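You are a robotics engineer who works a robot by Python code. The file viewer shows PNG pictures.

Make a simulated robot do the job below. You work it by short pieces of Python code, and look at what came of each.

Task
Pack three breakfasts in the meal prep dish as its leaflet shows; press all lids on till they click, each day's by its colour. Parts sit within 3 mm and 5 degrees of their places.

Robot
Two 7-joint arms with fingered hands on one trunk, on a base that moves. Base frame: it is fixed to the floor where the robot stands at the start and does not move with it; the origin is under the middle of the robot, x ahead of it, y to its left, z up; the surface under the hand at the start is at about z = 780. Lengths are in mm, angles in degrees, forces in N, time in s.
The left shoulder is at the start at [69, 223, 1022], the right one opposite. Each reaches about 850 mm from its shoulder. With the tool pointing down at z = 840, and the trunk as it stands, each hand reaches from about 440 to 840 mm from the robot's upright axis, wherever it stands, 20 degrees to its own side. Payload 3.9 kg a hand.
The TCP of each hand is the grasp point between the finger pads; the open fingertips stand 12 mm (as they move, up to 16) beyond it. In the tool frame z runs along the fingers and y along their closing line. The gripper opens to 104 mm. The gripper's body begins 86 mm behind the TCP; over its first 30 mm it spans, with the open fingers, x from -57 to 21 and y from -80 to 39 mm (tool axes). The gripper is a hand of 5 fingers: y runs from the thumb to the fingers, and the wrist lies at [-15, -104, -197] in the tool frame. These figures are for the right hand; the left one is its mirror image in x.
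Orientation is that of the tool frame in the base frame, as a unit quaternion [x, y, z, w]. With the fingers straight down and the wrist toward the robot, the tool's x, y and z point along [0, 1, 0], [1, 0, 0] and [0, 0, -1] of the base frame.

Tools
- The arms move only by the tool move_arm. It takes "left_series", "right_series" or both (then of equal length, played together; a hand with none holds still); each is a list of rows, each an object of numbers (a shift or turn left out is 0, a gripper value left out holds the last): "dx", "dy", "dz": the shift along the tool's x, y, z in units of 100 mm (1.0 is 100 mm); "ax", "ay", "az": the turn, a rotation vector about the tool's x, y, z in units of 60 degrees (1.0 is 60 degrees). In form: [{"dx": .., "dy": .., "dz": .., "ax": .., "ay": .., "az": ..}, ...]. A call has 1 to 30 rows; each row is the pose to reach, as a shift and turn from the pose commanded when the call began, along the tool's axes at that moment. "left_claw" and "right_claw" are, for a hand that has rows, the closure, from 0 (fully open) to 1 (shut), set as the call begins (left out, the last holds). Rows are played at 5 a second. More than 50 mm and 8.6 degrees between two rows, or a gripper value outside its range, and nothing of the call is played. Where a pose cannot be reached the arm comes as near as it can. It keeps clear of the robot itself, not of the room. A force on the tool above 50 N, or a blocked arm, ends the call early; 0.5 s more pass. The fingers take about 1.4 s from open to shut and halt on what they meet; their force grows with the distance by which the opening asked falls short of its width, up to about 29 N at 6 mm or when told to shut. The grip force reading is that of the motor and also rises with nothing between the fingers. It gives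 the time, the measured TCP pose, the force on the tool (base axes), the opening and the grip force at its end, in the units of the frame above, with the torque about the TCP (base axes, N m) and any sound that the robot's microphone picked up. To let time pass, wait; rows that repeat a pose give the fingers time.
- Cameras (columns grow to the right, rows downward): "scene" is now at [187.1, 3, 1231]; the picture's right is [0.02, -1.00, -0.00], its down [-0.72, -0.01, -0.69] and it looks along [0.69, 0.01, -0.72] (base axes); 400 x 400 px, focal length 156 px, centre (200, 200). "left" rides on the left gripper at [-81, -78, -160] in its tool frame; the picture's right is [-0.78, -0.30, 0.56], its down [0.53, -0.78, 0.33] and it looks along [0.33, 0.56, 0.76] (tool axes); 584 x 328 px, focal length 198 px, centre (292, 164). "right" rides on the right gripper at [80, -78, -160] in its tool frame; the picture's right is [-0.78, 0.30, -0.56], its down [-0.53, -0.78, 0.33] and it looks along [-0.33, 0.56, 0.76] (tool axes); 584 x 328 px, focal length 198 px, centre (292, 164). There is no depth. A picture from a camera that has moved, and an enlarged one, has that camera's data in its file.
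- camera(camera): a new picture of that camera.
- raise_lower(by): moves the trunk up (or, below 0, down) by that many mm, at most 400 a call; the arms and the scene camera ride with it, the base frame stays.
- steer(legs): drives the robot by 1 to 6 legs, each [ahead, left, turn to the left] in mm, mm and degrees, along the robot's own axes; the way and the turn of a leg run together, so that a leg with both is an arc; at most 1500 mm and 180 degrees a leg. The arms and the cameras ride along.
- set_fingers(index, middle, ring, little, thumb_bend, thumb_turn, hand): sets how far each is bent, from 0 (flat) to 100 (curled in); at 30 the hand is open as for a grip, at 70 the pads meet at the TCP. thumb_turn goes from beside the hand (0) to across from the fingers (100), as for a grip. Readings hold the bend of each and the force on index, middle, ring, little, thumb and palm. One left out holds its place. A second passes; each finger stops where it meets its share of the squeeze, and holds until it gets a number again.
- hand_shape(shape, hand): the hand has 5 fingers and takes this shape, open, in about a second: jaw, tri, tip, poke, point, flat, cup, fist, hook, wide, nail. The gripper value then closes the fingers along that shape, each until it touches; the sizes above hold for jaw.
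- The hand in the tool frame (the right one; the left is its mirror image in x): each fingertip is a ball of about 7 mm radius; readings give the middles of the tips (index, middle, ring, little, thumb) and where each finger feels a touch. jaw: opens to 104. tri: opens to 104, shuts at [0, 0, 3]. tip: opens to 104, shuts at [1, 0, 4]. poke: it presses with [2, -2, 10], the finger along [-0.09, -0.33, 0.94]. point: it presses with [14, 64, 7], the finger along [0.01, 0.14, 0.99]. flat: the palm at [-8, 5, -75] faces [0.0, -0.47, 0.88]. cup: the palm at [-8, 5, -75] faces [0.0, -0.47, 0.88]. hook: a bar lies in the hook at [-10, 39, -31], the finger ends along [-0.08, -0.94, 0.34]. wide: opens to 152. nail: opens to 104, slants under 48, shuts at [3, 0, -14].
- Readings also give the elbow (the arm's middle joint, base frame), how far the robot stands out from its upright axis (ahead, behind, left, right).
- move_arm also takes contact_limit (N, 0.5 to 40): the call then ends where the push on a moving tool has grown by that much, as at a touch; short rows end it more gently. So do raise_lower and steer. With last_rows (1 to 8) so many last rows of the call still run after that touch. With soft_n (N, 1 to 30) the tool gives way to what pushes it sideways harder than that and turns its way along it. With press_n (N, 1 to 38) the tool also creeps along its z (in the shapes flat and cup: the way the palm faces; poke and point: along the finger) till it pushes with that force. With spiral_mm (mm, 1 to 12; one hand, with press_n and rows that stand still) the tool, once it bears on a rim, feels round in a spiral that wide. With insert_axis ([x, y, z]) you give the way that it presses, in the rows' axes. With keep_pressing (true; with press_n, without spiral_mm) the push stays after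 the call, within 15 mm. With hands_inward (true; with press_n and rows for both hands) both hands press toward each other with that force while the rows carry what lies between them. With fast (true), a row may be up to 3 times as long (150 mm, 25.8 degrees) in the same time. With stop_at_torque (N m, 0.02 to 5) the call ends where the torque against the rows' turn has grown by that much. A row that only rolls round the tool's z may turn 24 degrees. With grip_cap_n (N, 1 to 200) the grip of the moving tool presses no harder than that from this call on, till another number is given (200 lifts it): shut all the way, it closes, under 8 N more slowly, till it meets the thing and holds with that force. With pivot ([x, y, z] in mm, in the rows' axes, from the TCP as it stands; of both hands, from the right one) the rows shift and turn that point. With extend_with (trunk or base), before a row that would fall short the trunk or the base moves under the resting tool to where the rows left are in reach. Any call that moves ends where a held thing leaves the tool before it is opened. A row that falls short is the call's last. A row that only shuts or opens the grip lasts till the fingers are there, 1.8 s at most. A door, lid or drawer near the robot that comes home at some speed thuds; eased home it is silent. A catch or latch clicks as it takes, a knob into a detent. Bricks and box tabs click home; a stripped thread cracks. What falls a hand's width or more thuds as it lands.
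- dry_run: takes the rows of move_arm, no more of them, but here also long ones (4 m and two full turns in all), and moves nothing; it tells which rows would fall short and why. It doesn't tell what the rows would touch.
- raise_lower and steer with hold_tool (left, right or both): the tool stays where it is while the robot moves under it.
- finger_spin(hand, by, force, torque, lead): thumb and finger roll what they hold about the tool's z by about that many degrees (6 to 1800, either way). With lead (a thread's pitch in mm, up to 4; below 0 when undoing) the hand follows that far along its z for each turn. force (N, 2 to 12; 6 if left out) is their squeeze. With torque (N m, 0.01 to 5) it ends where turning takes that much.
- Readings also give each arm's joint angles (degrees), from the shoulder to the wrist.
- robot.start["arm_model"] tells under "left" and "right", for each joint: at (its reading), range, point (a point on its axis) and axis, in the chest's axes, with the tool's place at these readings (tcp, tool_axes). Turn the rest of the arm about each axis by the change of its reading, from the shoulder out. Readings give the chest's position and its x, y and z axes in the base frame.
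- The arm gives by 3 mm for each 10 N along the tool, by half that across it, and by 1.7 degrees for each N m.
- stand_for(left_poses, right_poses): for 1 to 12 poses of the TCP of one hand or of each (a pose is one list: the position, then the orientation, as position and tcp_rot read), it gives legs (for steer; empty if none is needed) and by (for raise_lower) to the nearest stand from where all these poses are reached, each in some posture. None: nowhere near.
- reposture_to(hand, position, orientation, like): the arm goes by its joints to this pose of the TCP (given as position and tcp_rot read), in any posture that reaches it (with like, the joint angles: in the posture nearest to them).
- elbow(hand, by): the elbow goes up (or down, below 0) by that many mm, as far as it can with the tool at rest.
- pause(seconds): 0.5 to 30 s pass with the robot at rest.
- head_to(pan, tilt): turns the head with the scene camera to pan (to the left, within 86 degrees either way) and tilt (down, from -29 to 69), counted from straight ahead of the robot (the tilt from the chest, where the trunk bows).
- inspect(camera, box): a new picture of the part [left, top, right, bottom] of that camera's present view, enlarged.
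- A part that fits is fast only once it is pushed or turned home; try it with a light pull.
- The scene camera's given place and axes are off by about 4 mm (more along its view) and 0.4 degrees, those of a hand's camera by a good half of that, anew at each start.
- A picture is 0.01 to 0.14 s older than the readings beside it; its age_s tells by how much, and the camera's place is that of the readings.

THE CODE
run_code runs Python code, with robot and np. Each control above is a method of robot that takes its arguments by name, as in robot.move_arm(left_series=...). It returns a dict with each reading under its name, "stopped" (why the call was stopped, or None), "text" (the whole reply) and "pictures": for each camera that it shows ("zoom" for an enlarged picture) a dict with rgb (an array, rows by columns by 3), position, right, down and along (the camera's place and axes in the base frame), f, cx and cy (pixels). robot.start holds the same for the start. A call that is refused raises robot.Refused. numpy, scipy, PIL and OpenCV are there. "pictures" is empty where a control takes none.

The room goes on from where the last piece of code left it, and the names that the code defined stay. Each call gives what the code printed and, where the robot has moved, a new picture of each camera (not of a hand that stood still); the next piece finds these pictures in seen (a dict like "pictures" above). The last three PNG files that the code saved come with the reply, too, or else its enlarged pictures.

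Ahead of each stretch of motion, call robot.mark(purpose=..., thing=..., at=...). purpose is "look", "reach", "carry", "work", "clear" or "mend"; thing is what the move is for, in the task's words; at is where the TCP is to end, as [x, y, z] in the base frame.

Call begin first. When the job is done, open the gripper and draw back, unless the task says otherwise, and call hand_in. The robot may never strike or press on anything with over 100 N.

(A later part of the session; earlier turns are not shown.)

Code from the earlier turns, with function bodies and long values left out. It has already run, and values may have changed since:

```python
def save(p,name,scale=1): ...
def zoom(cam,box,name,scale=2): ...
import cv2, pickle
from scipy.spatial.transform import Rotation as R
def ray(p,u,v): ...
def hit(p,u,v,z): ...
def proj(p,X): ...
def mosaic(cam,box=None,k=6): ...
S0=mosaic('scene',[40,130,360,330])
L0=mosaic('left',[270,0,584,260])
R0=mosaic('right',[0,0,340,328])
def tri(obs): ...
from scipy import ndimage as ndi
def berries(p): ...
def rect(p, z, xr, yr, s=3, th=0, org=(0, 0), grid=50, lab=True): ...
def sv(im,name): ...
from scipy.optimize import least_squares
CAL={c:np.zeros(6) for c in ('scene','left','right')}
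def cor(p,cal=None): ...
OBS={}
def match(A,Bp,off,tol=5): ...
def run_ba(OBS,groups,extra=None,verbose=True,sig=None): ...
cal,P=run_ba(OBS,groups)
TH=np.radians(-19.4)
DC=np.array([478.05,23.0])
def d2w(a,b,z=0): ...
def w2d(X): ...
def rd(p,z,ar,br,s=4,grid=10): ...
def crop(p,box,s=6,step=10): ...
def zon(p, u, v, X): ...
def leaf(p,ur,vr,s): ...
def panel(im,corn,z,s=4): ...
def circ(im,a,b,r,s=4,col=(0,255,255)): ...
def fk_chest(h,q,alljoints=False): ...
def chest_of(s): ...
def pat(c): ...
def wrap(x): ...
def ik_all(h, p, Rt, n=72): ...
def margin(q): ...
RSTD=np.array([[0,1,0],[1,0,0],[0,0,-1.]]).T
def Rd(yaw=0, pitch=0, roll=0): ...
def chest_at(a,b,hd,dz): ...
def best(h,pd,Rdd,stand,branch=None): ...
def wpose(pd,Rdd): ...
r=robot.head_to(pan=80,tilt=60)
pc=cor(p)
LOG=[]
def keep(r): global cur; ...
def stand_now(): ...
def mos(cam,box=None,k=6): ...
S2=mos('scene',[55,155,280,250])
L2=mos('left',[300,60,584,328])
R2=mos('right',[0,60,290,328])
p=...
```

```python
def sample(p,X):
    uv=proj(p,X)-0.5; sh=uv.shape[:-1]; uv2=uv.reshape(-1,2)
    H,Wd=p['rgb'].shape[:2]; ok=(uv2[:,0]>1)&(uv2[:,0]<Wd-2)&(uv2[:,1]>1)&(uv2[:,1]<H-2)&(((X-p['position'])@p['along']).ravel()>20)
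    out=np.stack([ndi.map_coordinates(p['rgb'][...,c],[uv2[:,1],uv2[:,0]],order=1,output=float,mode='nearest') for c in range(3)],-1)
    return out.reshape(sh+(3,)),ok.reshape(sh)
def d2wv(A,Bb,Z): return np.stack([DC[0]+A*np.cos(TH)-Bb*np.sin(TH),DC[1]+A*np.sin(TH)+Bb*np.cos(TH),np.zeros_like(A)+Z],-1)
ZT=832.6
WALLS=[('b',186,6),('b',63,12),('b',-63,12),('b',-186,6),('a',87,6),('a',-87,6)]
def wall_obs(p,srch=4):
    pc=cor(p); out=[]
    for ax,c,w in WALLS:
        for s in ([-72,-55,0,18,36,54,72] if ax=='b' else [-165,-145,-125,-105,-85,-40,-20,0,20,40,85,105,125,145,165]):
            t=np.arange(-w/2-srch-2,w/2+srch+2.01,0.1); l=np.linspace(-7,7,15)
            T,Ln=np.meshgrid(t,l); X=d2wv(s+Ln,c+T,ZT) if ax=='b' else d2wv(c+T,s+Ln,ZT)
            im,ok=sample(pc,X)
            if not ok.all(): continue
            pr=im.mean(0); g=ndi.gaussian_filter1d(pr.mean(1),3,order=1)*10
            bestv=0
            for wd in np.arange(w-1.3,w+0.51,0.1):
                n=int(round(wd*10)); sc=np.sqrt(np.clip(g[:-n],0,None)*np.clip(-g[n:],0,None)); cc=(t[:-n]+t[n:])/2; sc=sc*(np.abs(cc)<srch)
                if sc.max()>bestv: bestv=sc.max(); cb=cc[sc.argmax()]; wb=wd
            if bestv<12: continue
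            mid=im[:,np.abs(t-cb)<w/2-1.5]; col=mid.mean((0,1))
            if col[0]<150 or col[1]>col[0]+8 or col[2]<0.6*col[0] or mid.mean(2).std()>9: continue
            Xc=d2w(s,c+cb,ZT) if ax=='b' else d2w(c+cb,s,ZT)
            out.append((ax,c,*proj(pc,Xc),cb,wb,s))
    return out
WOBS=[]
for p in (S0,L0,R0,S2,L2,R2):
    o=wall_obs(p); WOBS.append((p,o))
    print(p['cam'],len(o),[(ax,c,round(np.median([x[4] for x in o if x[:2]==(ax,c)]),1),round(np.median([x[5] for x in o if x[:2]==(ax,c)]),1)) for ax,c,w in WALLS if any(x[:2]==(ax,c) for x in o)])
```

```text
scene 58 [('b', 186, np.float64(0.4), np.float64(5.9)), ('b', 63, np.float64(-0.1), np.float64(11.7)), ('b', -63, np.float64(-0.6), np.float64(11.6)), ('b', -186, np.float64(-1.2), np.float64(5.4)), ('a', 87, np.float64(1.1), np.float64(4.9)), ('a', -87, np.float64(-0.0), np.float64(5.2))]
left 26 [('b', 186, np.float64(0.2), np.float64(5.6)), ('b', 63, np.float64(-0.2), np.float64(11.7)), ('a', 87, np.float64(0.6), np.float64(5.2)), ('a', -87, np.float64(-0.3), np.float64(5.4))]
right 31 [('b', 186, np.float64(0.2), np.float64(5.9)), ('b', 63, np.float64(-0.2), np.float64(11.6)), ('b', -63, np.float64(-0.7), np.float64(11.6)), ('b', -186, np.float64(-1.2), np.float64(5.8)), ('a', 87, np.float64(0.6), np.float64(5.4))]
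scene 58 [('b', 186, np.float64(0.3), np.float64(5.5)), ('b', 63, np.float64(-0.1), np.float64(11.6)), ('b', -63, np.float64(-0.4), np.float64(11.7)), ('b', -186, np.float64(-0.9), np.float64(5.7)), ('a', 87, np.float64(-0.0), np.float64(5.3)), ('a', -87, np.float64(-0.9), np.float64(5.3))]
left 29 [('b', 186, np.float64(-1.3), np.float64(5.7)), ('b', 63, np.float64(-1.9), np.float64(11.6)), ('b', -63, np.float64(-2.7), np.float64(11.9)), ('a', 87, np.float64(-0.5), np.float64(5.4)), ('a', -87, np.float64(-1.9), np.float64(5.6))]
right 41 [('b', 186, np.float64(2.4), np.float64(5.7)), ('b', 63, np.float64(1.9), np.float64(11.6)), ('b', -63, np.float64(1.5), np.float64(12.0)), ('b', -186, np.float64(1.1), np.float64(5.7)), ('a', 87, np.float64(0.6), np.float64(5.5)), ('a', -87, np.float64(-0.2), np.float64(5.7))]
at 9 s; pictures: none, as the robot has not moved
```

```python
from scipy.sparse import lil_matrix
def hitv(p,uv,z):
    d=p['along']+np.outer((uv[:,0]-p['cx'])/p['f'],p['right'])+np.outer((uv[:,1]-p['cy'])/p['f'],p['down'])
    return p['position']+d*((z-p['position'][2])/d[:,2])[:,None]
def ba2(OBS,WOBS,pp=(0.3,0.03),verbose=True):
    names=[n for n in OBS if n.startswith('berry') and len(OBS[n])>1]; cams=['scene','left','right']
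    pics={}
    for i,n in enumerate(names):
        for p,u,v in OBS[n]: e=pics.setdefault(id(p),dict(p=p,idx=[],uv=[],w=[])); e['idx'].append(i); e['uv'].append((u,v))
    for p,o in WOBS: pics.setdefault(id(p),dict(p=p,idx=[],uv=[],w=[]))['w']=o
    pl=list(pics.values()); npic=len(pl)
    for e in pl:
        e['uv']=np.array(e['uv']); o=e['w']
        e['wuv']=np.array([x[2:4] for x in o]).reshape(-1,2); e['wb']=np.array([x[0]=='b' for x in o]); e['wc']=np.array([x[1] for x in o])
    def f(x,split=False):
        cal={c:x[6*i:6*i+6] for i,c in enumerate(cams)}; dx,dy,th,zt,zb,sc=x[18:24]; dp=x[24:24+6*npic].reshape(-1,6); res=[]; hits=[[] for _ in names]; wr=[]
        Xs=[];I=[]
        for j,e in enumerate(pl):
            c=e['p']['cam']; q=cor(e['p'],{c:cal[c]+dp[j]})
            if len(e['idx']): Xs.append(hitv(q,e['uv'],zb)[:,:2]); I+=e['idx']
            if len(e['wc']):
                H=hitv(q,e['wuv'],zt); d=H[:,:2]-[dx,dy]; t=np.radians(th)
                a=d[:,0]*np.cos(t)+d[:,1]*np.sin(t); b=-d[:,0]*np.sin(t)+d[:,1]*np.cos(t)
                wr.append((np.where(e['wb'],b,a)-sc*e['wc'])/0.3)
        if Xs:
            Xs=np.vstack(Xs); I=np.array(I); m=np.stack([np.bincount(I,Xs[:,k_])/np.bincount(I) for k_ in (0,1)],1)
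            res.append(((Xs-m[I])/0.25).ravel())
        res+=wr
        res.append(cal['scene']/np.array([3,3,5,.3,.3,.3]))
        for c in cams[1:]: res.append(cal[c]/np.array([1.7,1.7,2.8,.18,.18,.18]))
        res.append((dp/np.array([pp[0]]*3+[pp[1]]*3)).ravel()); res.append([(sc-1)/0.01,(zb-796)/3])
        return (m,) if split else np.concatenate(res)
    x0=np.concatenate([CAL[c] for c in cams]+[[DC[0],DC[1],np.degrees(TH),ZT,796,1]]+[np.zeros(6*npic)])
    s=least_squares(f,x0,loss='soft_l1',f_scale=1.5,x_scale='jac')
    cal={c:s.x[6*i:6*i+6] for i,c in enumerate(cams)}
    if verbose:
        print('rms',np.sqrt((s.fun**2).mean())); sd=np.sqrt(np.diag(np.linalg.inv(s.jac.T@s.jac)))
        for i,c in enumerate(cams): print(c,np.round(cal[c],2).tolist(),np.round(sd[6*i:6*i+6],2).tolist())
        print('dish',np.round(s.x[18:24],3).tolist(),np.round(sd[18:24],3).tolist())
        for e,d in zip(pl,s.x[24:].reshape(-1,6)): print('  ',e['p']['cam'],np.round(d,2).tolist())
    return cal,s.x[18:24],dict(zip(names,f(s.x,True)[0]))
cal,dish,BP=ba2(OBS,WOBS,pp=(0.1,0.01))
cal,dish,BP=ba2(OBS,WOBS,pp=(0.4,0.05))
```

```text
rms 0.6007170987266106
scene [1.86, 0.27, 5.98, -0.25, -0.22, 0.21] [0.69, 1.0, 1.04, 0.02, 0.06, 0.06]
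left [-0.57, 0.49, 1.16, -0.07, -0.24, 0.0] [0.74, 0.68, 1.15, 0.05, 0.06, 0.07]
right [-0.15, -1.86, -3.25, 0.02, 0.04, 0.03] [0.99, 0.72, 1.1, 0.06, 0.07, 0.07]
dish [479.037, 23.644, -19.203, 833.213, 796.656, 1.003] [0.48, 0.469, 0.085, 1.443, 1.456, 0.001]
   left [0.18, -0.1, -0.26, 0.0, 0.04, -0.02]
   right [-0.4, -0.36, -0.03, 0.01, -0.02, 0.04]
   left [-0.19, 0.11, 0.27, -0.0, -0.05, 0.02]
   scene [-0.01, 0.06, 0.05, -0.01, 0.0, -0.0]
   scene [0.01, -0.06, -0.04, 0.01, -0.0, 0.0]
   right [0.39, 0.29, 0.03, -0.01, 0.02, -0.04]
rms 0.34329046053344525
scene [1.64, 0.66, 6.35, -0.27, -0.18, 0.25] [1.05, 1.15, 1.45, 0.04, 0.08, 0.09]
left [-0.59, 0.38, 1.88, -0.07, -0.16, 0.04] [1.03, 0.93, 1.4, 0.08, 0.07, 0.1]
right [-0.1, -1.52, -2.41, -0.04, -0.01, 0.07] [1.12, 0.95, 1.33, 0.09, 0.08, 0.1]
dish [478.716, 23.599, -19.259, 832.741, 796.17, 1.003] [0.907, 0.84, 0.116, 1.655, 1.699, 0.002]
   left [0.16, -0.02, -0.53, 0.0, 0.03, -0.02]
   right [-0.34, -0.41, -0.03, -0.01, -0.05, 0.06]
   left [-0.2, 0.04, 0.62, -0.01, -0.04, 0.02]
   scene [-0.03, 0.12, 0.05, -0.01, 0.0, 0.0]
   scene [0.06, -0.11, -0.02, 0.01, -0.01, 0.01]
   right [0.33, 0.3, -0.01, 0.0, 0.05, -0.05]
at 9 s; pictures: none, as the robot has not moved
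```

```python
CAL.update(cal); DC=np.array(dish[:2]); TH=np.radians(dish[2]); RD=R.from_euler('z',TH).as_matrix()
from scipy.spatial.transform import Slerp
def pose(h,s=None):
    s=s or cur
    return w2d(np.array(s[h+'_position'])),RD.T@R.from_quat(s[h+'_tcp_rot']).as_matrix()
def ypr(Rm):
    e=R.from_matrix(RSTD.T@Rm).as_euler('ZXY',degrees=True); return np.array([-e[0],-e[1],e[2]])
def dense(h,wps,rad,start=None):
    p0,R0_=start or pose(h); Ps=[p0]; Rs=[R0_]
    for w in wps:
        Ps.append(np.array(w[0],float)); Rs.append(w[1] if w[1] is not None else Rs[-1])
    pp=[Ps[0]]; qq=[R.from_matrix(Rs[0]).as_quat()]
    for i in range(len(Ps)-1):
        ra,rb=R.from_matrix(Rs[i]),R.from_matrix(Rs[i+1]); ang=np.degrees((ra.inv()*rb).magnitude())
        n=int(max(np.linalg.norm(Ps[i+1]-Ps[i]),ang*5.4,2)); t=np.arange(1,n+1)/n
        pp+=list(Ps[i]+np.outer(t,Ps[i+1]-Ps[i]))
        for q in Slerp([0,1],R.concatenate([ra,rb]))(t).as_quat(): qq.append(q*np.sign(q@qq[-1]))
    A=np.hstack([np.array(pp),np.array(qq)])
    if rad and len(wps)>1:
        m=min(int(rad),len(A)-1); ext=np.vstack([2*A[0]-A[m:0:-1],A,2*A[-1]-A[-2:-m-2:-1]])
        A=np.stack([np.convolve(ext[:,j],np.ones(2*m+1)/(2*m+1),'valid') for j in range(7)],1)
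    return A
def prof(n):
    v=np.minimum(np.minimum(np.arange(n)+0.8,n-np.arange(n)-0.5)/2.5,1.0); return np.cumsum(v)/v.sum()
def rows_for(h,A,n,start=None,lin=False):
    p0,R0_=start or pose(h); s=(np.arange(1,n+1)/n if lin else prof(n))*(len(A)-1); out=[]
    for x in s:
        v=np.array([np.interp(x,np.arange(len(A)),A[:,j]) for j in range(7)])
        d=R0_.T@(v[:3]-p0)/100; rv=np.degrees((R.from_matrix(R0_).inv()*R.from_quat(v[3:])).as_rotvec())/60
        out.append(dict(zip(('dx','dy','dz','ax','ay','az'),[float(round(y,5)) for y in (*d,*rv)])))
    return out
def nrows(A,step):
    n=1
    while np.diff(np.r_[0,prof(n)]).max()*(len(A)-1)>step: n+=1
    return n
def plan(left=None,right=None,step=42,rad=25,hold=0,lin=False,n=None):
    D={h:dense(h,w,rad) for h,w in (('left',left),('right',right)) if w}
    n=n or max((int(np.ceil((len(A)-1)/step)) if lin else nrows(A,step)) for A in D.values())
    kw={}
    for h,A in D.items(): rr=rows_for(h,A,n,lin=lin); kw[h+'_series']=rr+[rr[-1]]*hold
    return kw
def brief(hs=('left','right')):
    print('t',cur['time_s'],'stopped:',cur['stopped'],[ (k,v) for k,v in cur.items() if 'sound' in k or 'heard' in k])
    for h in hs:
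        p,Rm=pose(h); print(' ',h,p,ypr(Rm),'F',RD.T@np.array(cur[h+'_ft_force']),'M',cur[h+'_moment'],'gap',cur[h+'_finger_gap'],'ff',cur[h+'_finger forces'],'\n     q',cur[h+'_joint angles'],'elbow',w2d(np.array(cur[h+'_elbow'])),'\n     tips',cur[h+'_fingertips'])
    known=('time_s','left_','right_','trunk t','robot x','stands out','chest ','head pan')
    for l in cur['text'].split('\n'):
        if not l.startswith(known): print('  |',l)
def go(left=None,right=None,step=42,rad=25,hold=0,lin=False,n=None,quiet=False,**kw):
    pl=plan(left,right,step,rad,hold,lin,n); N=len(next(iter(pl.values())))
    assert N<=30,N
    keep(robot.move_arm(**pl,**kw))
    if not quiet: brief([h for h,w in (('left',left),('right',right)) if w])
    return cur
def dry(left=None,right=None,step=42,rad=25,n=None):
    pl=plan(left,right,step,rad,n=n); print(len(next(iter(pl.values()))),'rows:',robot.dry_run(**pl)['text'])
def mark(purpose,thing,pd): robot.mark(purpose=purpose,thing=thing,at=[float(x) for x in d2w(*pd)])
brief()
for n_ in ('div3FL',): print(w2d(P[n_]))
sv(np.hstack([rd(p,799.5,(-100,100),(-390,-200),5,10) for p in (S2,R2)]),'b.png')
HO=np.array([30,-70,985.])
dry(right=[((-57,-319,860),Rd()),((-57,-319,800),None),((-57,-319,880),None),(HO,Rd())],n=30)
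dry(left=[(HO+[-80,45,0],Rd(0,90,-12)),(HO+[-10,32,0],None),((-22,150,880),Rd(0,0,-12)),((-22,150,815),None)],n=30)
print(Rd(0,90,-12).T*100)
```

```text
t 8.5 stopped: None []
  left [  78.4  332.3 1250.6] [-4.  -0.4 -0.3] F [0.4 0.9 0.7] M [-0.03, -0.01, -0.03] gap 103.9 ff [0.0, 0.1, 0.0, 0.1, 0.0, 0.1] 
     q [87.7, 44.5, -29.0, 86.3, 57.5, -114.4, 19.5] elbow [-167.7  440.5 1196.4] 
     tips [[-5.3, 57.9, 2.4], [10.9, 58.5, 3.9], [27.9, 60.0, -0.6], [42.6, 56.6, -18.6], [-0.1, -59.5, 2.0]]
  right [ 112.5 -139.1 1236.6] [-3.9 -0.3 -0.2] F [ 0.6  0.2 -0.4] M [0.0, 0.02, -0.02] gap 103.4 ff [0.1, 0.1, 0.0, 0.1, 0.1, 0.0] 
     q [111.1, 24.4, -76.2, 74.9, -106.8, 92.1, -131.9] elbow [-178.  -345.3 1299.6] 
     tips [[6.0, 58.6, 3.4], [-11.1, 59.0, 4.6], [-27.8, 58.8, -0.5], [-43.0, 56.5, -18.6], [-0.1, -59.2, 2.0]]
[  70.  -255.8  799.2]
30 rows: every row is in reach
right fingertips at the last pose, as now bent (base frame): [[541.0, -66.0, 983.0], [537.0, -82.0, 982.0], [531.0, -98.0, 986.0], [524.0, -112.0, 1005.0], [429.0, -33.0, 983.0]]
30 rows: left hand would fall short: row 8, 9, 10, 11 (row 8: joint 4 at its end (1 is at the shoulder); short by 37.0 mm and 7.0 degrees; another posture of the arm reaches the last pose; with extend_with the robot looks for a place from which the rows are in reach)
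left fingertips at the last pose, as now bent (base frame): [[561.0, 147.0, 814.0], [567.0, 162.0, 810.0], [574.0, 178.0, 810.0], [577.0, 197.0, 826.0], [452.0, 191.0, 813.0]]
[[ 20.8  97.8  -0. ]
 [  0.    0.  100. ]
 [ 97.8 -20.8  -0. ]]
at 9 s; pictures: scene, b.png
```

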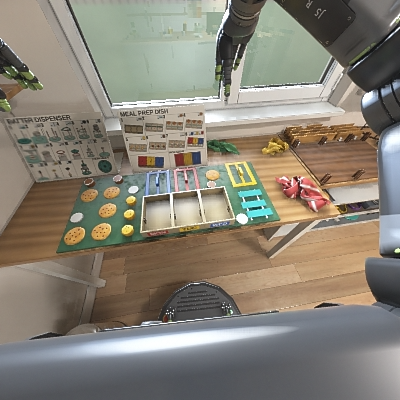

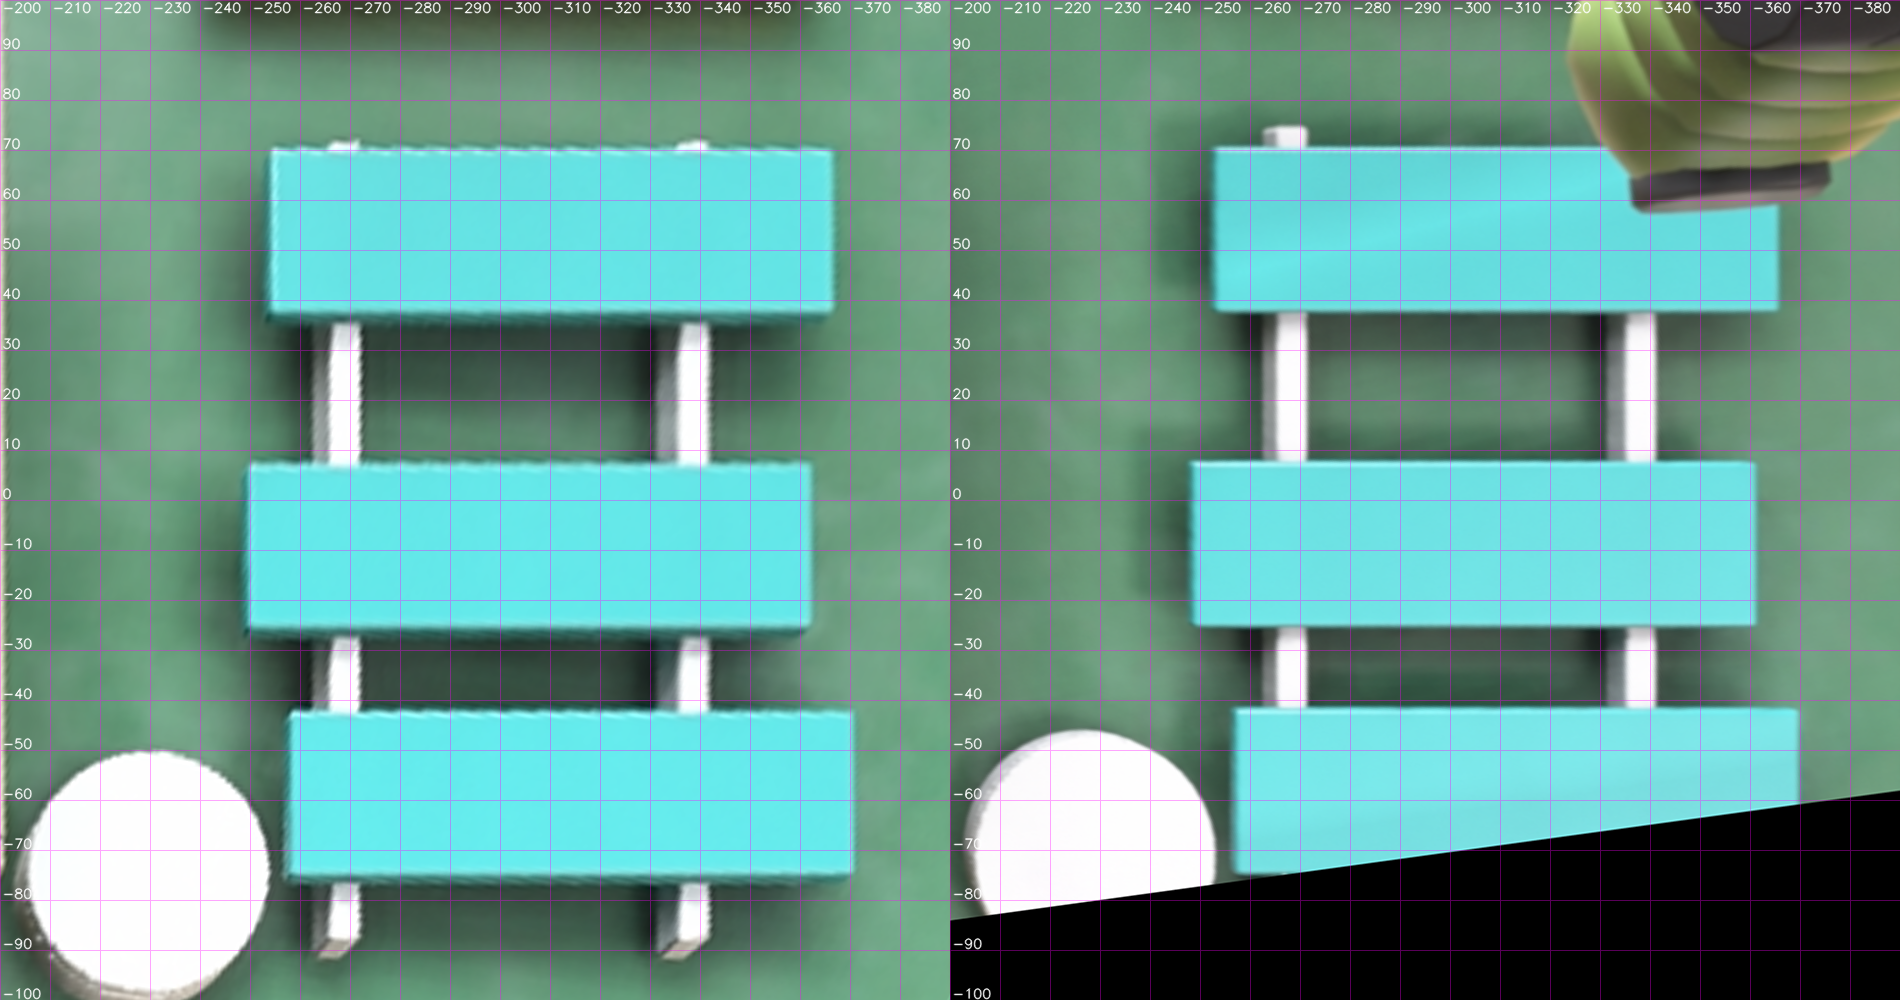

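```python
HO=np.array([40,-70,985.])
RL=Rd(0,90,-12)
dry(left=[((40,150,1040),Rd(0,35,-6)),(HO+[-80,47,0],RL),(HO+[-10,32,0],None)],n=30)
dry(left=[((40,150,1040),Rd(0,35,-6)),(HO+[-80,47,0],RL),(HO+[-10,32,0],None),(HO+[-40,60,0],None),((-22,150,880),Rd(0,0,-12)),((-22,150,815),None)],n=30)
dry(left=[((40,150,1040),Rd(0,35,-6)),(HO+[-80,47,0],RL),(HO+[-10,32,0],None),(HO+[-40,60,0],None),((-22,-100,880),Rd(0,0,-12)),((-22,-100,815),None)],n=30)
```

```text
30 rows: every row is in reach
left fingertips at the last pose, as now bent (base frame): [[493.0, -29.0, 1043.0], [503.0, -15.0, 1044.0], [508.0, 1.0, 1045.0], [500.0, 24.0, 1042.0], [496.0, -24.0, 926.0]]
30 rows: every row is in reach
left fingertips at the last pose, as now bent (base frame): [[561.0, 147.0, 814.0], [567.0, 162.0, 810.0], [574.0, 178.0, 810.0], [577.0, 197.0, 826.0], [452.0, 191.0, 813.0]]
30 rows: every row is in reach
left fingertips at the last pose, as now bent (base frame): [[478.0, -89.0, 813.0], [485.0, -74.0, 809.0], [491.0, -58.0, 809.0], [495.0, -39.0, 825.0], [370.0, -45.0, 812.0]]
at 9 s; pictures: scene
```

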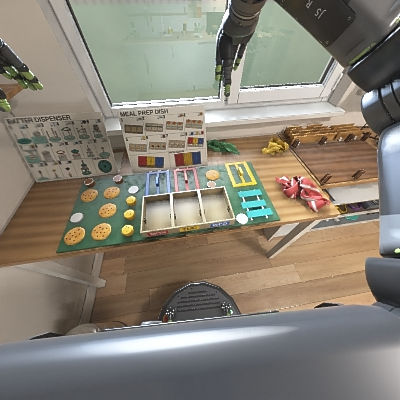

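```python
mark('reach','divider',(-58.3,-318,835))
keep(robot.hand_shape(shape='tri',hand='right')); keep(robot.hand_shape(shape='tri',hand='left'))
go(left=[((40,150,1040),Rd(0,35,-6)),(HO+[-80,47,0],RL)],right=[((-58.3,-318,900),Rd()),((-58.3,-318,835),None)],rad=40,left_claw=0.72,right_claw=0.62)
```

```text
t 14.9 stopped: None []
  left [-40.5 -23.3 985.2] [-139.5   89.4  127.5] F [0.3 0.2 0.3] M [0.0, -0.01, -0.02] gap 31.4 ff [0.0, 0.0, 0.1, 0.1, 0.1, 0.0] 
     q [22.6, 21.4, -75.1, 103.6, -104.6, -71.7, 106.1] elbow [-300.5  330.1  907.6] 
     tips [[-8.6, 21.1, 4.2], [8.9, 22.1, 3.8], [24.7, -7.8, -55.0], [36.0, -8.2, -61.3], [0.1, -22.7, 3.4]]
  right [ -56.8 -317.4  834.9] [-0.3  0.2  0. ] F [-0.2 -0.1 -0.9] M [-0.03, 0.0, 0.0] gap 38.8 ff [0.1, 0.0, 0.0, 0.0, 0.0, 0.0] 
     q [66.2, 72.0, -93.5, 118.7, -146.8, 48.8, -114.1] elbow [-367.  -522.7 1140.6] 
     tips [[8.7, 25.5, 3.8], [-8.4, 25.6, 3.9], [-24.9, -7.3, -54.7], [-36.6, -8.5, -62.8], [-0.2, -28.3, 2.9]]
  | left joints allow a turn about the tool's z of: [250.0, -100.0]
  | right joints allow a turn about the tool's z of: [320.0, -30.0]
at 15 s; pictures: scene, right, left
```

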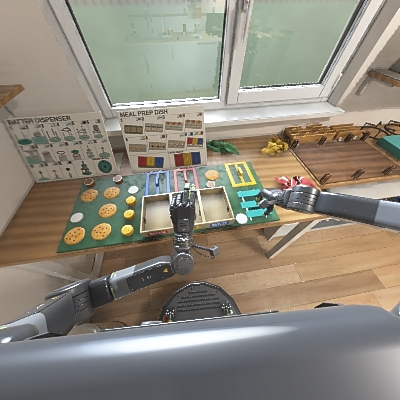

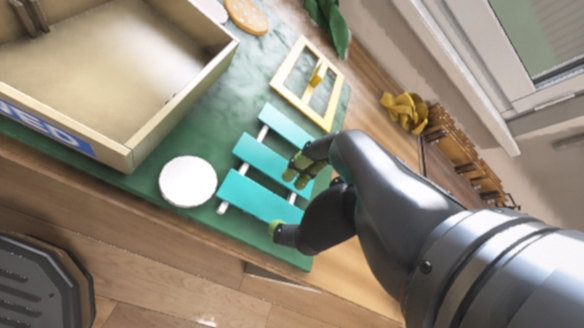

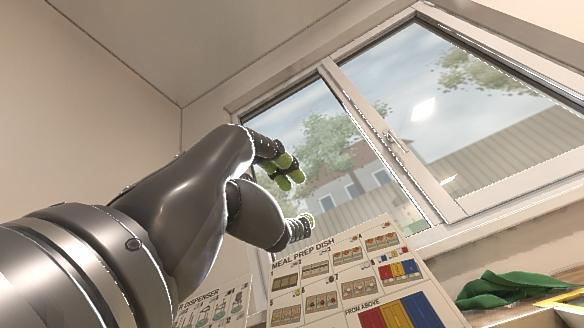

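```python
R3=mos('right',[0,0,360,270])
o=wall_obs(R3); WOBS.append((R3,o))
def wsum(o): return [(ax,c,len([1 for x in o if x[:2]==(ax,c)]),float(round(np.median([x[4] for x in o if x[:2]==(ax,c)]),1))) for ax,c,w in WALLS if any(x[:2]==(ax,c) for x in o)]
print(wsum(o))
def tips_w(h,s=None):
    s=s or cur; return np.array(s[h+'_position'])+R.from_quat(s[h+'_tcp_rot']).apply(np.array(s[h+'_fingertips']))
def draw_ball(im,pc,X,r,col,off=(0,0),s=1):
    d=X-pc['position']; d/=np.linalg.norm(d); u=np.cross(d,[0.1,0.2,1]); u/=np.linalg.norm(u); v=np.cross(d,u); t=np.linspace(0,2*np.pi,60)
    uv=(proj(pc,X+r*(np.outer(np.cos(t),u)+np.outer(np.sin(t),v)))-off)*s-0.5
    cv2.polylines(im,[np.round(uv*16).astype(np.int32)],True,col,1,cv2.LINE_AA,4)
im=R3['rgb'].copy()
for X,r_ in zip(tips_w('right'),(7,7,7,7,8)): draw_ball(im,cor(R3),X,r_,(255,0,255))
sv(cv2.resize(im[800:1600,1250:2150],None,fx=1.6,fy=1.6,interpolation=cv2.INTER_CUBIC),'a.png')
sv(rd(R3,799.5,(-100,100),(-390,-170),6,10),'b.png')
```

```text
[('b', -186, 7, 0.3), ('a', 87, 2, 2.1), ('a', -87, 1, 0.4)]
at 15 s; pictures: a.png, b.png
```

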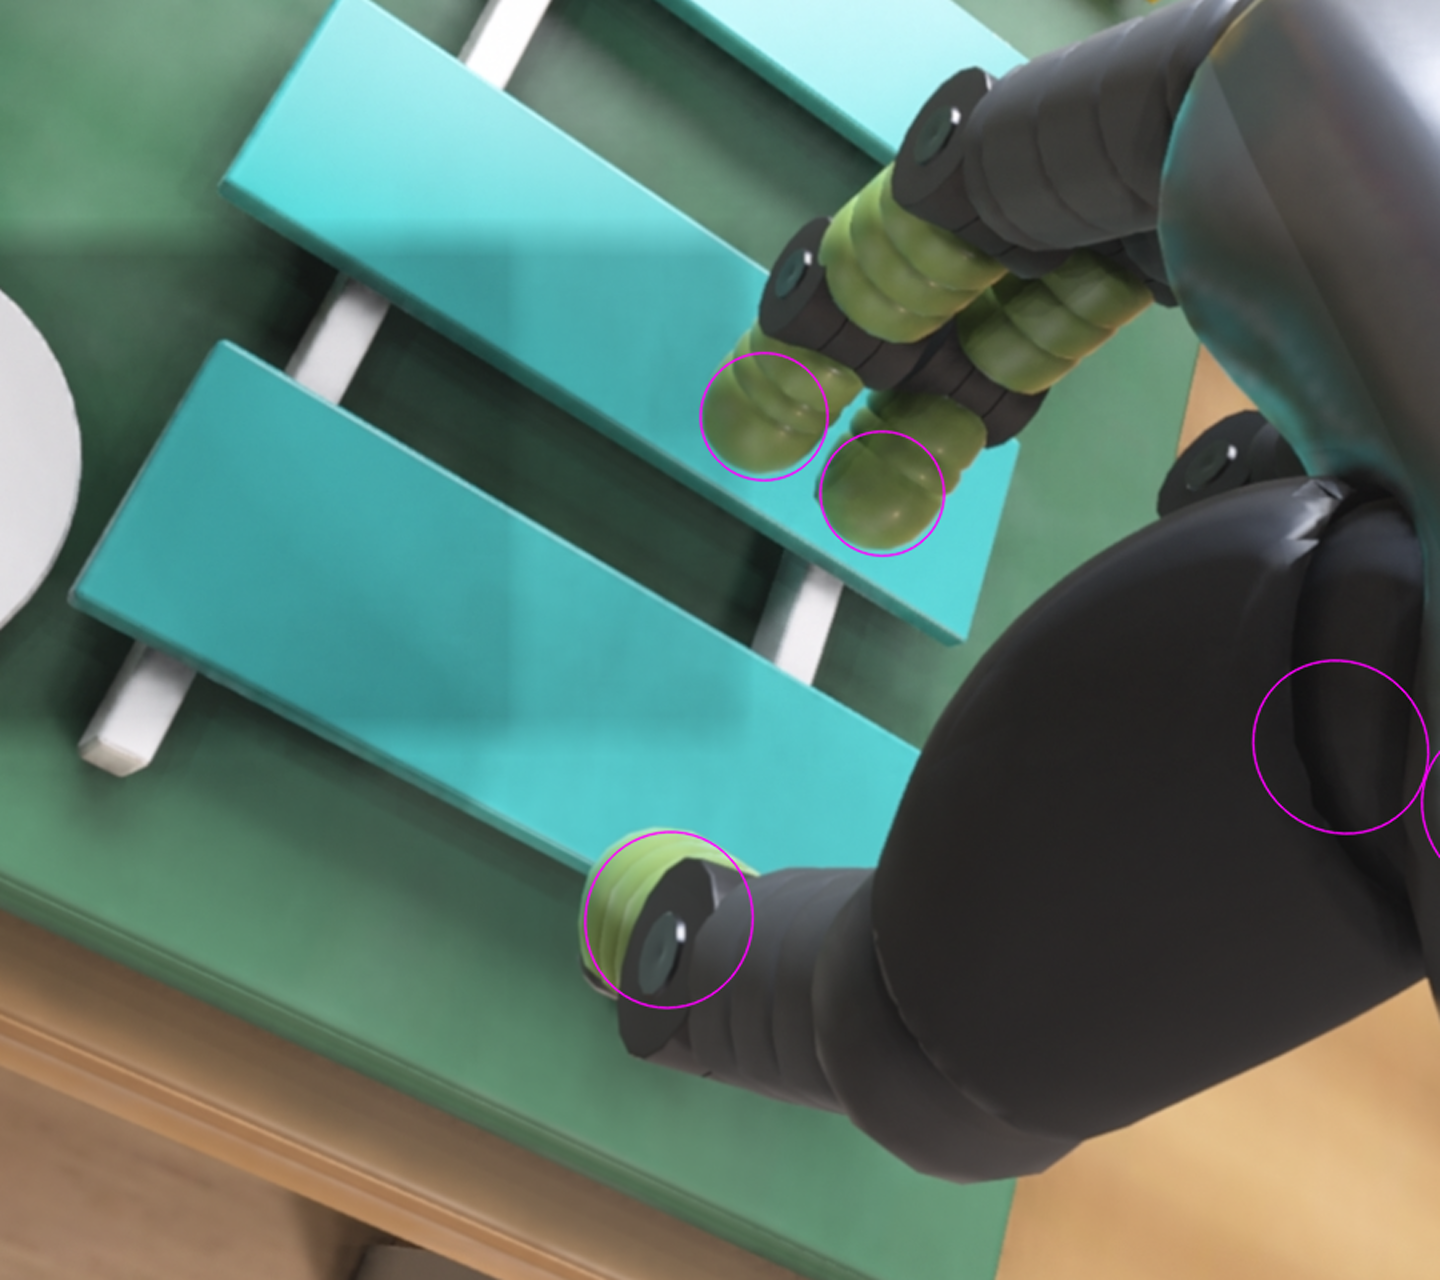

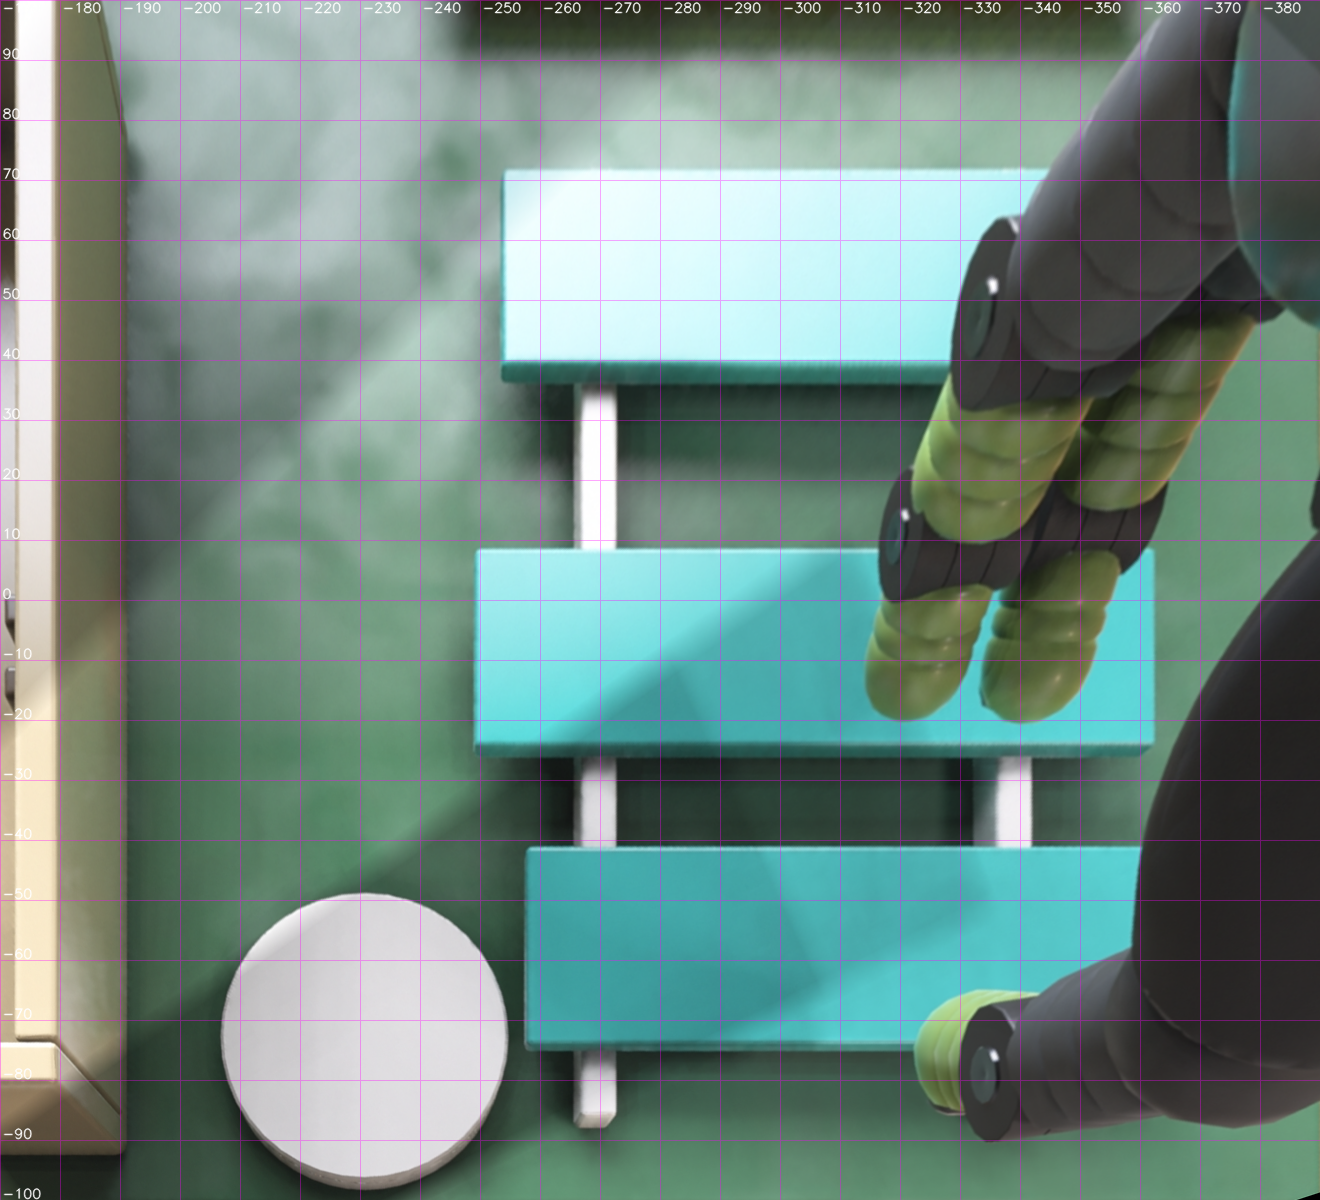

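```python
cal,dish,BP=ba2(OBS,WOBS,pp=(0.4,0.05))
def teal_mask(p):
    im=cv2.GaussianBlur(p['rgb'],(0,0),0.8).astype(float); r,g,b=im[...,0],im[...,1],im[...,2]
    return (np.minimum(g,b)-r)/(g+b+20)*2*np.clip((b/(g+1)-0.72)/0.15,0,1)
Rc3=cor(R3,cal); S2c=cor(S2,cal); R2c=cor(R2,cal)
for nm,ab in dict(d2FL=((8.5,-249.3),(7.6,-249.7),(7.8,-248.4)),d2FR=((8.5,-362.3),(7.6,-362.2),(7.8,-361.2)),d3FL=((71.6,-254),(70.5,-254.2),(70.8,-252.9)),d1FL=((-41.2,-257.7),(-42.2,-258),(-41.4,-256.8))).items():
    o=[(cor(p,cal),*proj(cor(p),d2w(*x,799.5))) for p,x in zip((R3,S2,R2),ab)]
    X,e=tri(o); print(nm,w2d(X),e)
```

```text
rms 0.34418600918823117
scene [1.42, 0.24, 6.84, -0.27, -0.19, 0.25] [0.93, 1.05, 1.35, 0.04, 0.08, 0.08]
left [-0.36, 0.18, 1.95, -0.08, -0.16, 0.04] [0.99, 0.89, 1.37, 0.08, 0.07, 0.08]
right [-0.34, -1.48, -2.29, -0.05, -0.03, 0.07] [1.09, 0.94, 1.29, 0.07, 0.08, 0.08]
dish [478.79, 23.806, -19.254, 833.482, 796.978, 1.001] [0.872, 0.804, 0.099, 1.481, 1.5, 0.001]
   left [0.1, -0.08, -0.61, 0.01, 0.02, -0.02]
   right [-0.26, -0.62, -0.16, 0.0, -0.05, 0.06]
   left [-0.12, 0.09, 0.74, -0.01, -0.03, 0.03]
   scene [0.01, 0.09, -0.03, -0.01, 0.0, 0.0]
   scene [0.01, -0.08, 0.06, 0.0, -0.0, 0.01]
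   right [0.28, 0.27, 0.03, 0.01, 0.05, -0.05]
   right [-0.04, 0.11, 0.09, -0.01, -0.0, -0.0]
d2FL [   7.7 -248.7  800. ] [0.3, 0.4, 0.8]
d2FR [   7.6 -361.1  800.2] [0.3, 0.3, 0.6]
d3FL [  70.7 -253.4  799.8] [0.4, 0.4, 0.8]
d1FL [ -41.5 -257.3  799.4] [0.3, 0.5, 0.7]
at 15 s; pictures: none, as the robot has not moved
```

```python
CAL.update(cal)
def grip(h,claw,cap=None,n=1,quiet=False,**kw):
    k_={h+'_series':[dict(dx=0.0)]*n,h+'_claw':claw}
    if cap: k_['grip_cap_n']=cap
    keep(robot.move_arm(**k_,**kw))
    if not quiet: brief([h])
mark('reach','divider',(-58.1,-319.5,801.4))
go(right=[((-58.1,-319.5,815),Rd()),((-58.1,-319.5,801.4),None)],rad=5,step=8,contact_limit=4)
if not cur['stopped']: grip('right',1.0,10)
```

```text
t 17.0 stopped: None []
  right [ -58.2 -320.   801.9] [0.3 0.3 0.2] F [-1.6  0.4  3.3] M [-0.05, -0.12, 0.03] gap 38.9 ff [0.0, 3.3, 0.0, 0.0, 0.0, 0.1] 
     q [62.0, 70.5, -94.2, 115.2, -152.2, 44.8, -111.4] elbow [-364.2 -519.6 1130.7] 
     tips [[8.7, 25.5, 3.8], [-8.4, 25.6, 3.9], [-24.9, -7.3, -54.7], [-36.6, -8.5, -62.8], [-0.2, -28.3, 2.9]]
  | right joints allow a turn about the tool's z of: [320.0, -20.0]
t 18.4 stopped: None []
  right [ -59.7 -319.1  802.4] [0.2 0.2 0. ] F [-1.1  0.4  1.1] M [0.04, 0.01, -0.03] gap 28.6 ff [4.4, 4.2, 0.0, 0.0, 9.3, 0.0] 
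     q [62.1, 70.4, -94.3, 115.0, -151.8, 44.9, -111.7] elbow [-365.1 -519.8 1131.3] 
     tips [[7.9, 20.6, 3.6], [-9.4, 20.6, 3.0], [-25.1, -6.6, -61.3], [-36.5, -6.7, -66.1], [-0.8, -21.9, 2.8]]
  | right joints allow a turn about the tool's z of: [320.0, -20.0]
at 18 s; pictures: scene, right
```

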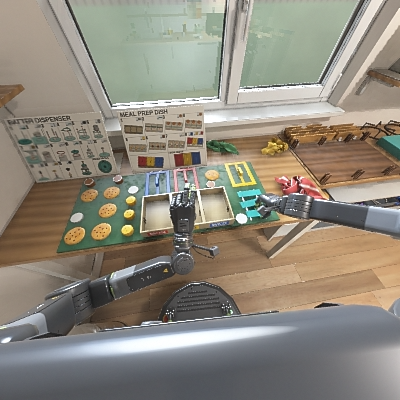

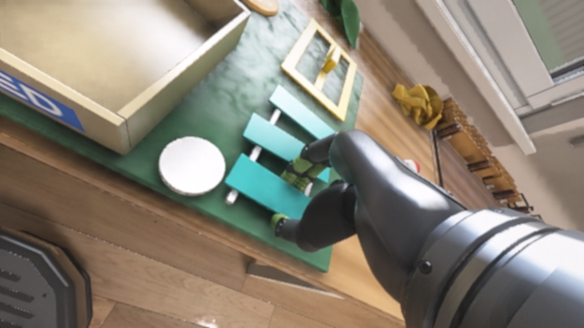

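```python
R4=mos('right',[190,70,360,270])
im=R4['rgb'].copy()
for X,r_ in zip(tips_w('right'),(7,7,7,7,8)): draw_ball(im,cor(R4),X,r_,(255,0,255))
sv(im,'a.png'); sv(rd(R4,800,(-100,100),(-390,-220),5,10),'b.png')
```

```text
at 18 s; pictures: a.png, b.png
```

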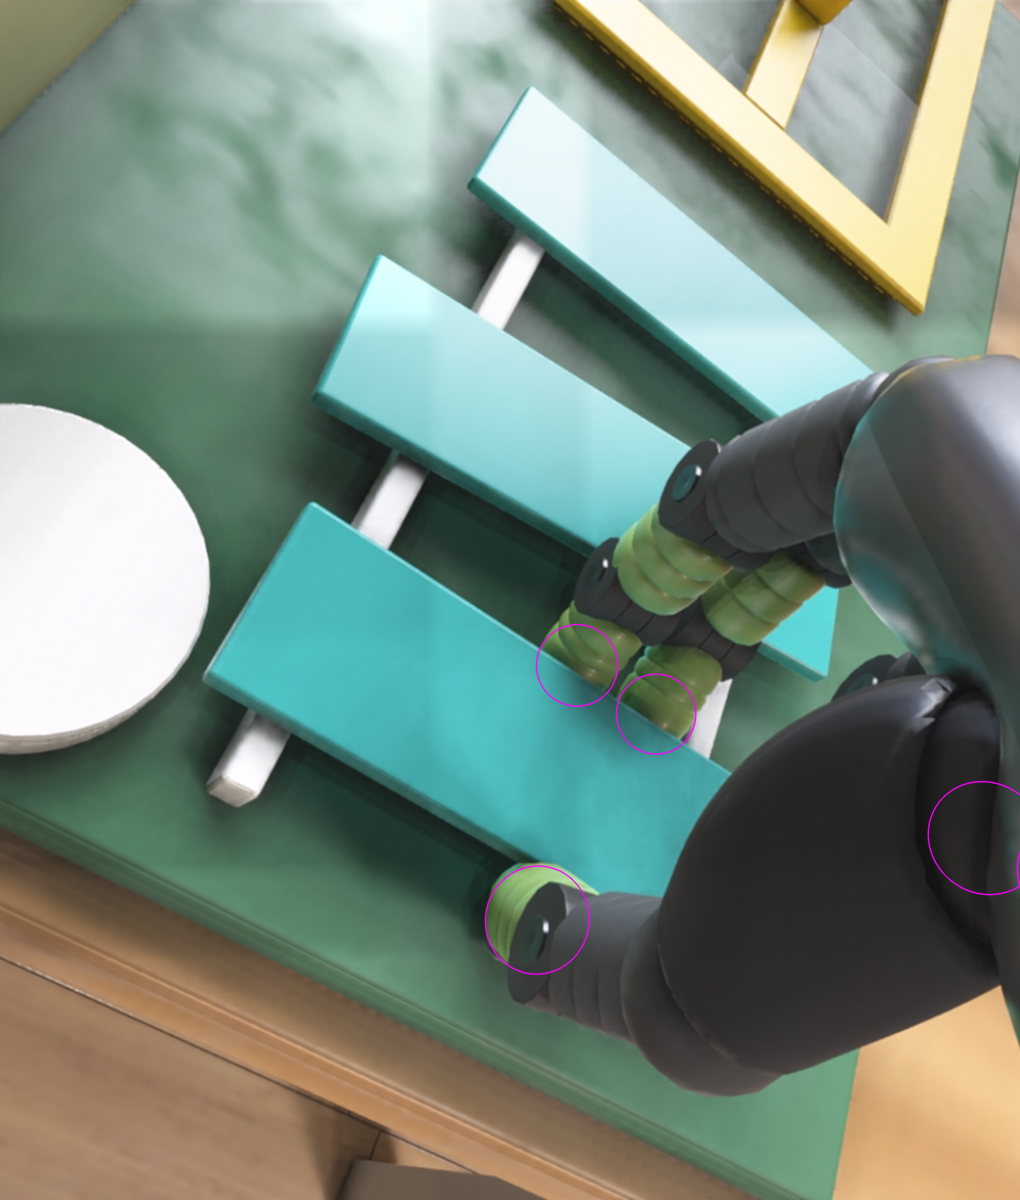

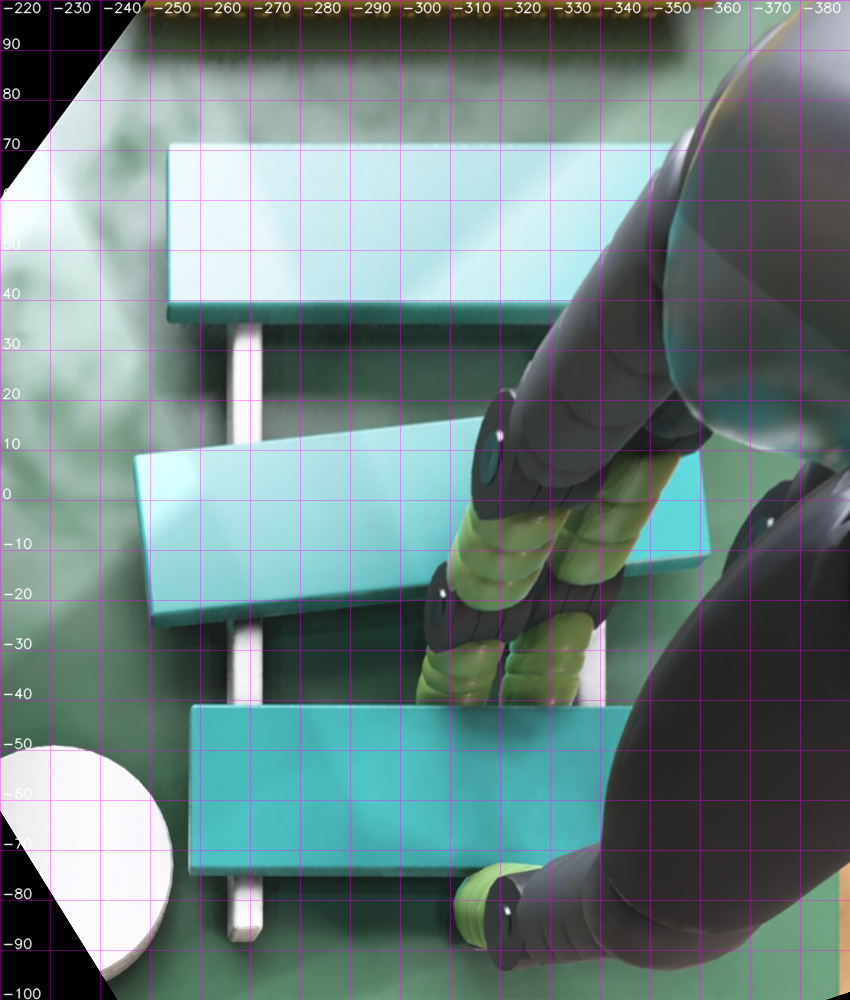

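```python
CMD={'left':pose('left'),'right':(np.array([-59.6,-319.6,801.8]),pose('right')[1])}
def plan(left=None,right=None,step=42,rad=25,hold=0,lin=False,n=None):
    D={h:dense(h,w,rad,CMD[h]) for h,w in (('left',left),('right',right)) if w}
    n=n or max((max(1,int(np.ceil((len(A)-1)/step))) if lin else nrows(A,step)) for A in D.values())
    kw={}
    for h,A in D.items(): rr=rows_for(h,A,n,start=CMD[h],lin=lin); kw[h+'_series']=rr+[rr[-1]]*hold
    return kw
def apply_row(h,row):
    p0,R0_=CMD[h]; g=lambda k_:row.get(k_,0.0)
    return p0+R0_@np.array([g('dx'),g('dy'),g('dz')])*100,R0_@R.from_rotvec(np.radians(60*np.array([g('ax'),g('ay'),g('az')]))).as_matrix()
def go(left=None,right=None,step=42,rad=25,hold=0,lin=False,n=None,quiet=False,**kw):
    pl=plan(left,right,step,rad,hold,lin,n); N=len(next(iter(pl.values())))
    assert N<=30,N
    keep(robot.move_arm(**pl,**kw)); hs=[h for h,w in (('left',left),('right',right)) if w]
    for h in hs:
        CMD[h]=pose(h) if (cur['stopped'] or 'press_n' in kw or 'soft_n' in kw) else apply_row(h,pl[h+'_series'][-1])
        if np.linalg.norm(CMD[h][0]-pose(h)[0])>4: print('!! off target',h,CMD[h][0],pose(h)[0])
    if not quiet: brief(hs)
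    return cur
def ypr(Rm):
    # yaw, pitch, roll as in Rd; near pitch 90 the yaw is put into roll
    M=RSTD.T@Rm; e=R.from_matrix(M).as_euler('ZXY',degrees=True)
    if abs(e[1])>70: e2=R.from_matrix(M).as_euler('XYZ',degrees=True); return np.array([-e2[2],-e2[0],e2[1]])
    return np.array([-e[0],-e[1],e[2]])
mark('carry','divider',HO)
go(right=[((-58,-319.5,850),Rd()),((0,-260,950),None),(HO,None)],rad=30,step=36,hold=1)
R5=mos('right',[130,90,360,290]); L5=mos('left',[230,100,430,290]); S5=mos('scene',[150,150,260,240])
sv(R5['rgb'],'a.png'); sv(L5['rgb'],'b.png'); save(S5,'c.png',2)
```

```text
t 22.5 stopped: None []
  right [ 40.6 -71.1 983.5] [0.2 0.2 0. ] F [ 1.5 -0.  -0.1] M [-0.02, 0.04, 0.0] gap 28.6 ff [4.1, 3.8, 0.1, 0.0, 8.7, 0.1] 
     q [86.1, 28.6, -85.7, 106.3, -129.7, 82.3, -105.3] elbow [-168.9 -371.  1170.2] 
     tips [[7.9, 20.6, 3.6], [-8.5, 21.4, 3.0], [-24.5, -3.5, -65.2], [-37.0, -4.6, -71.0], [-1.3, -21.8, 3.3]]
  | right joints allow a turn about the tool's z of: [300.0, -50.0]
at 23 s; pictures: scene, right, a.png, b.png, c.png
```

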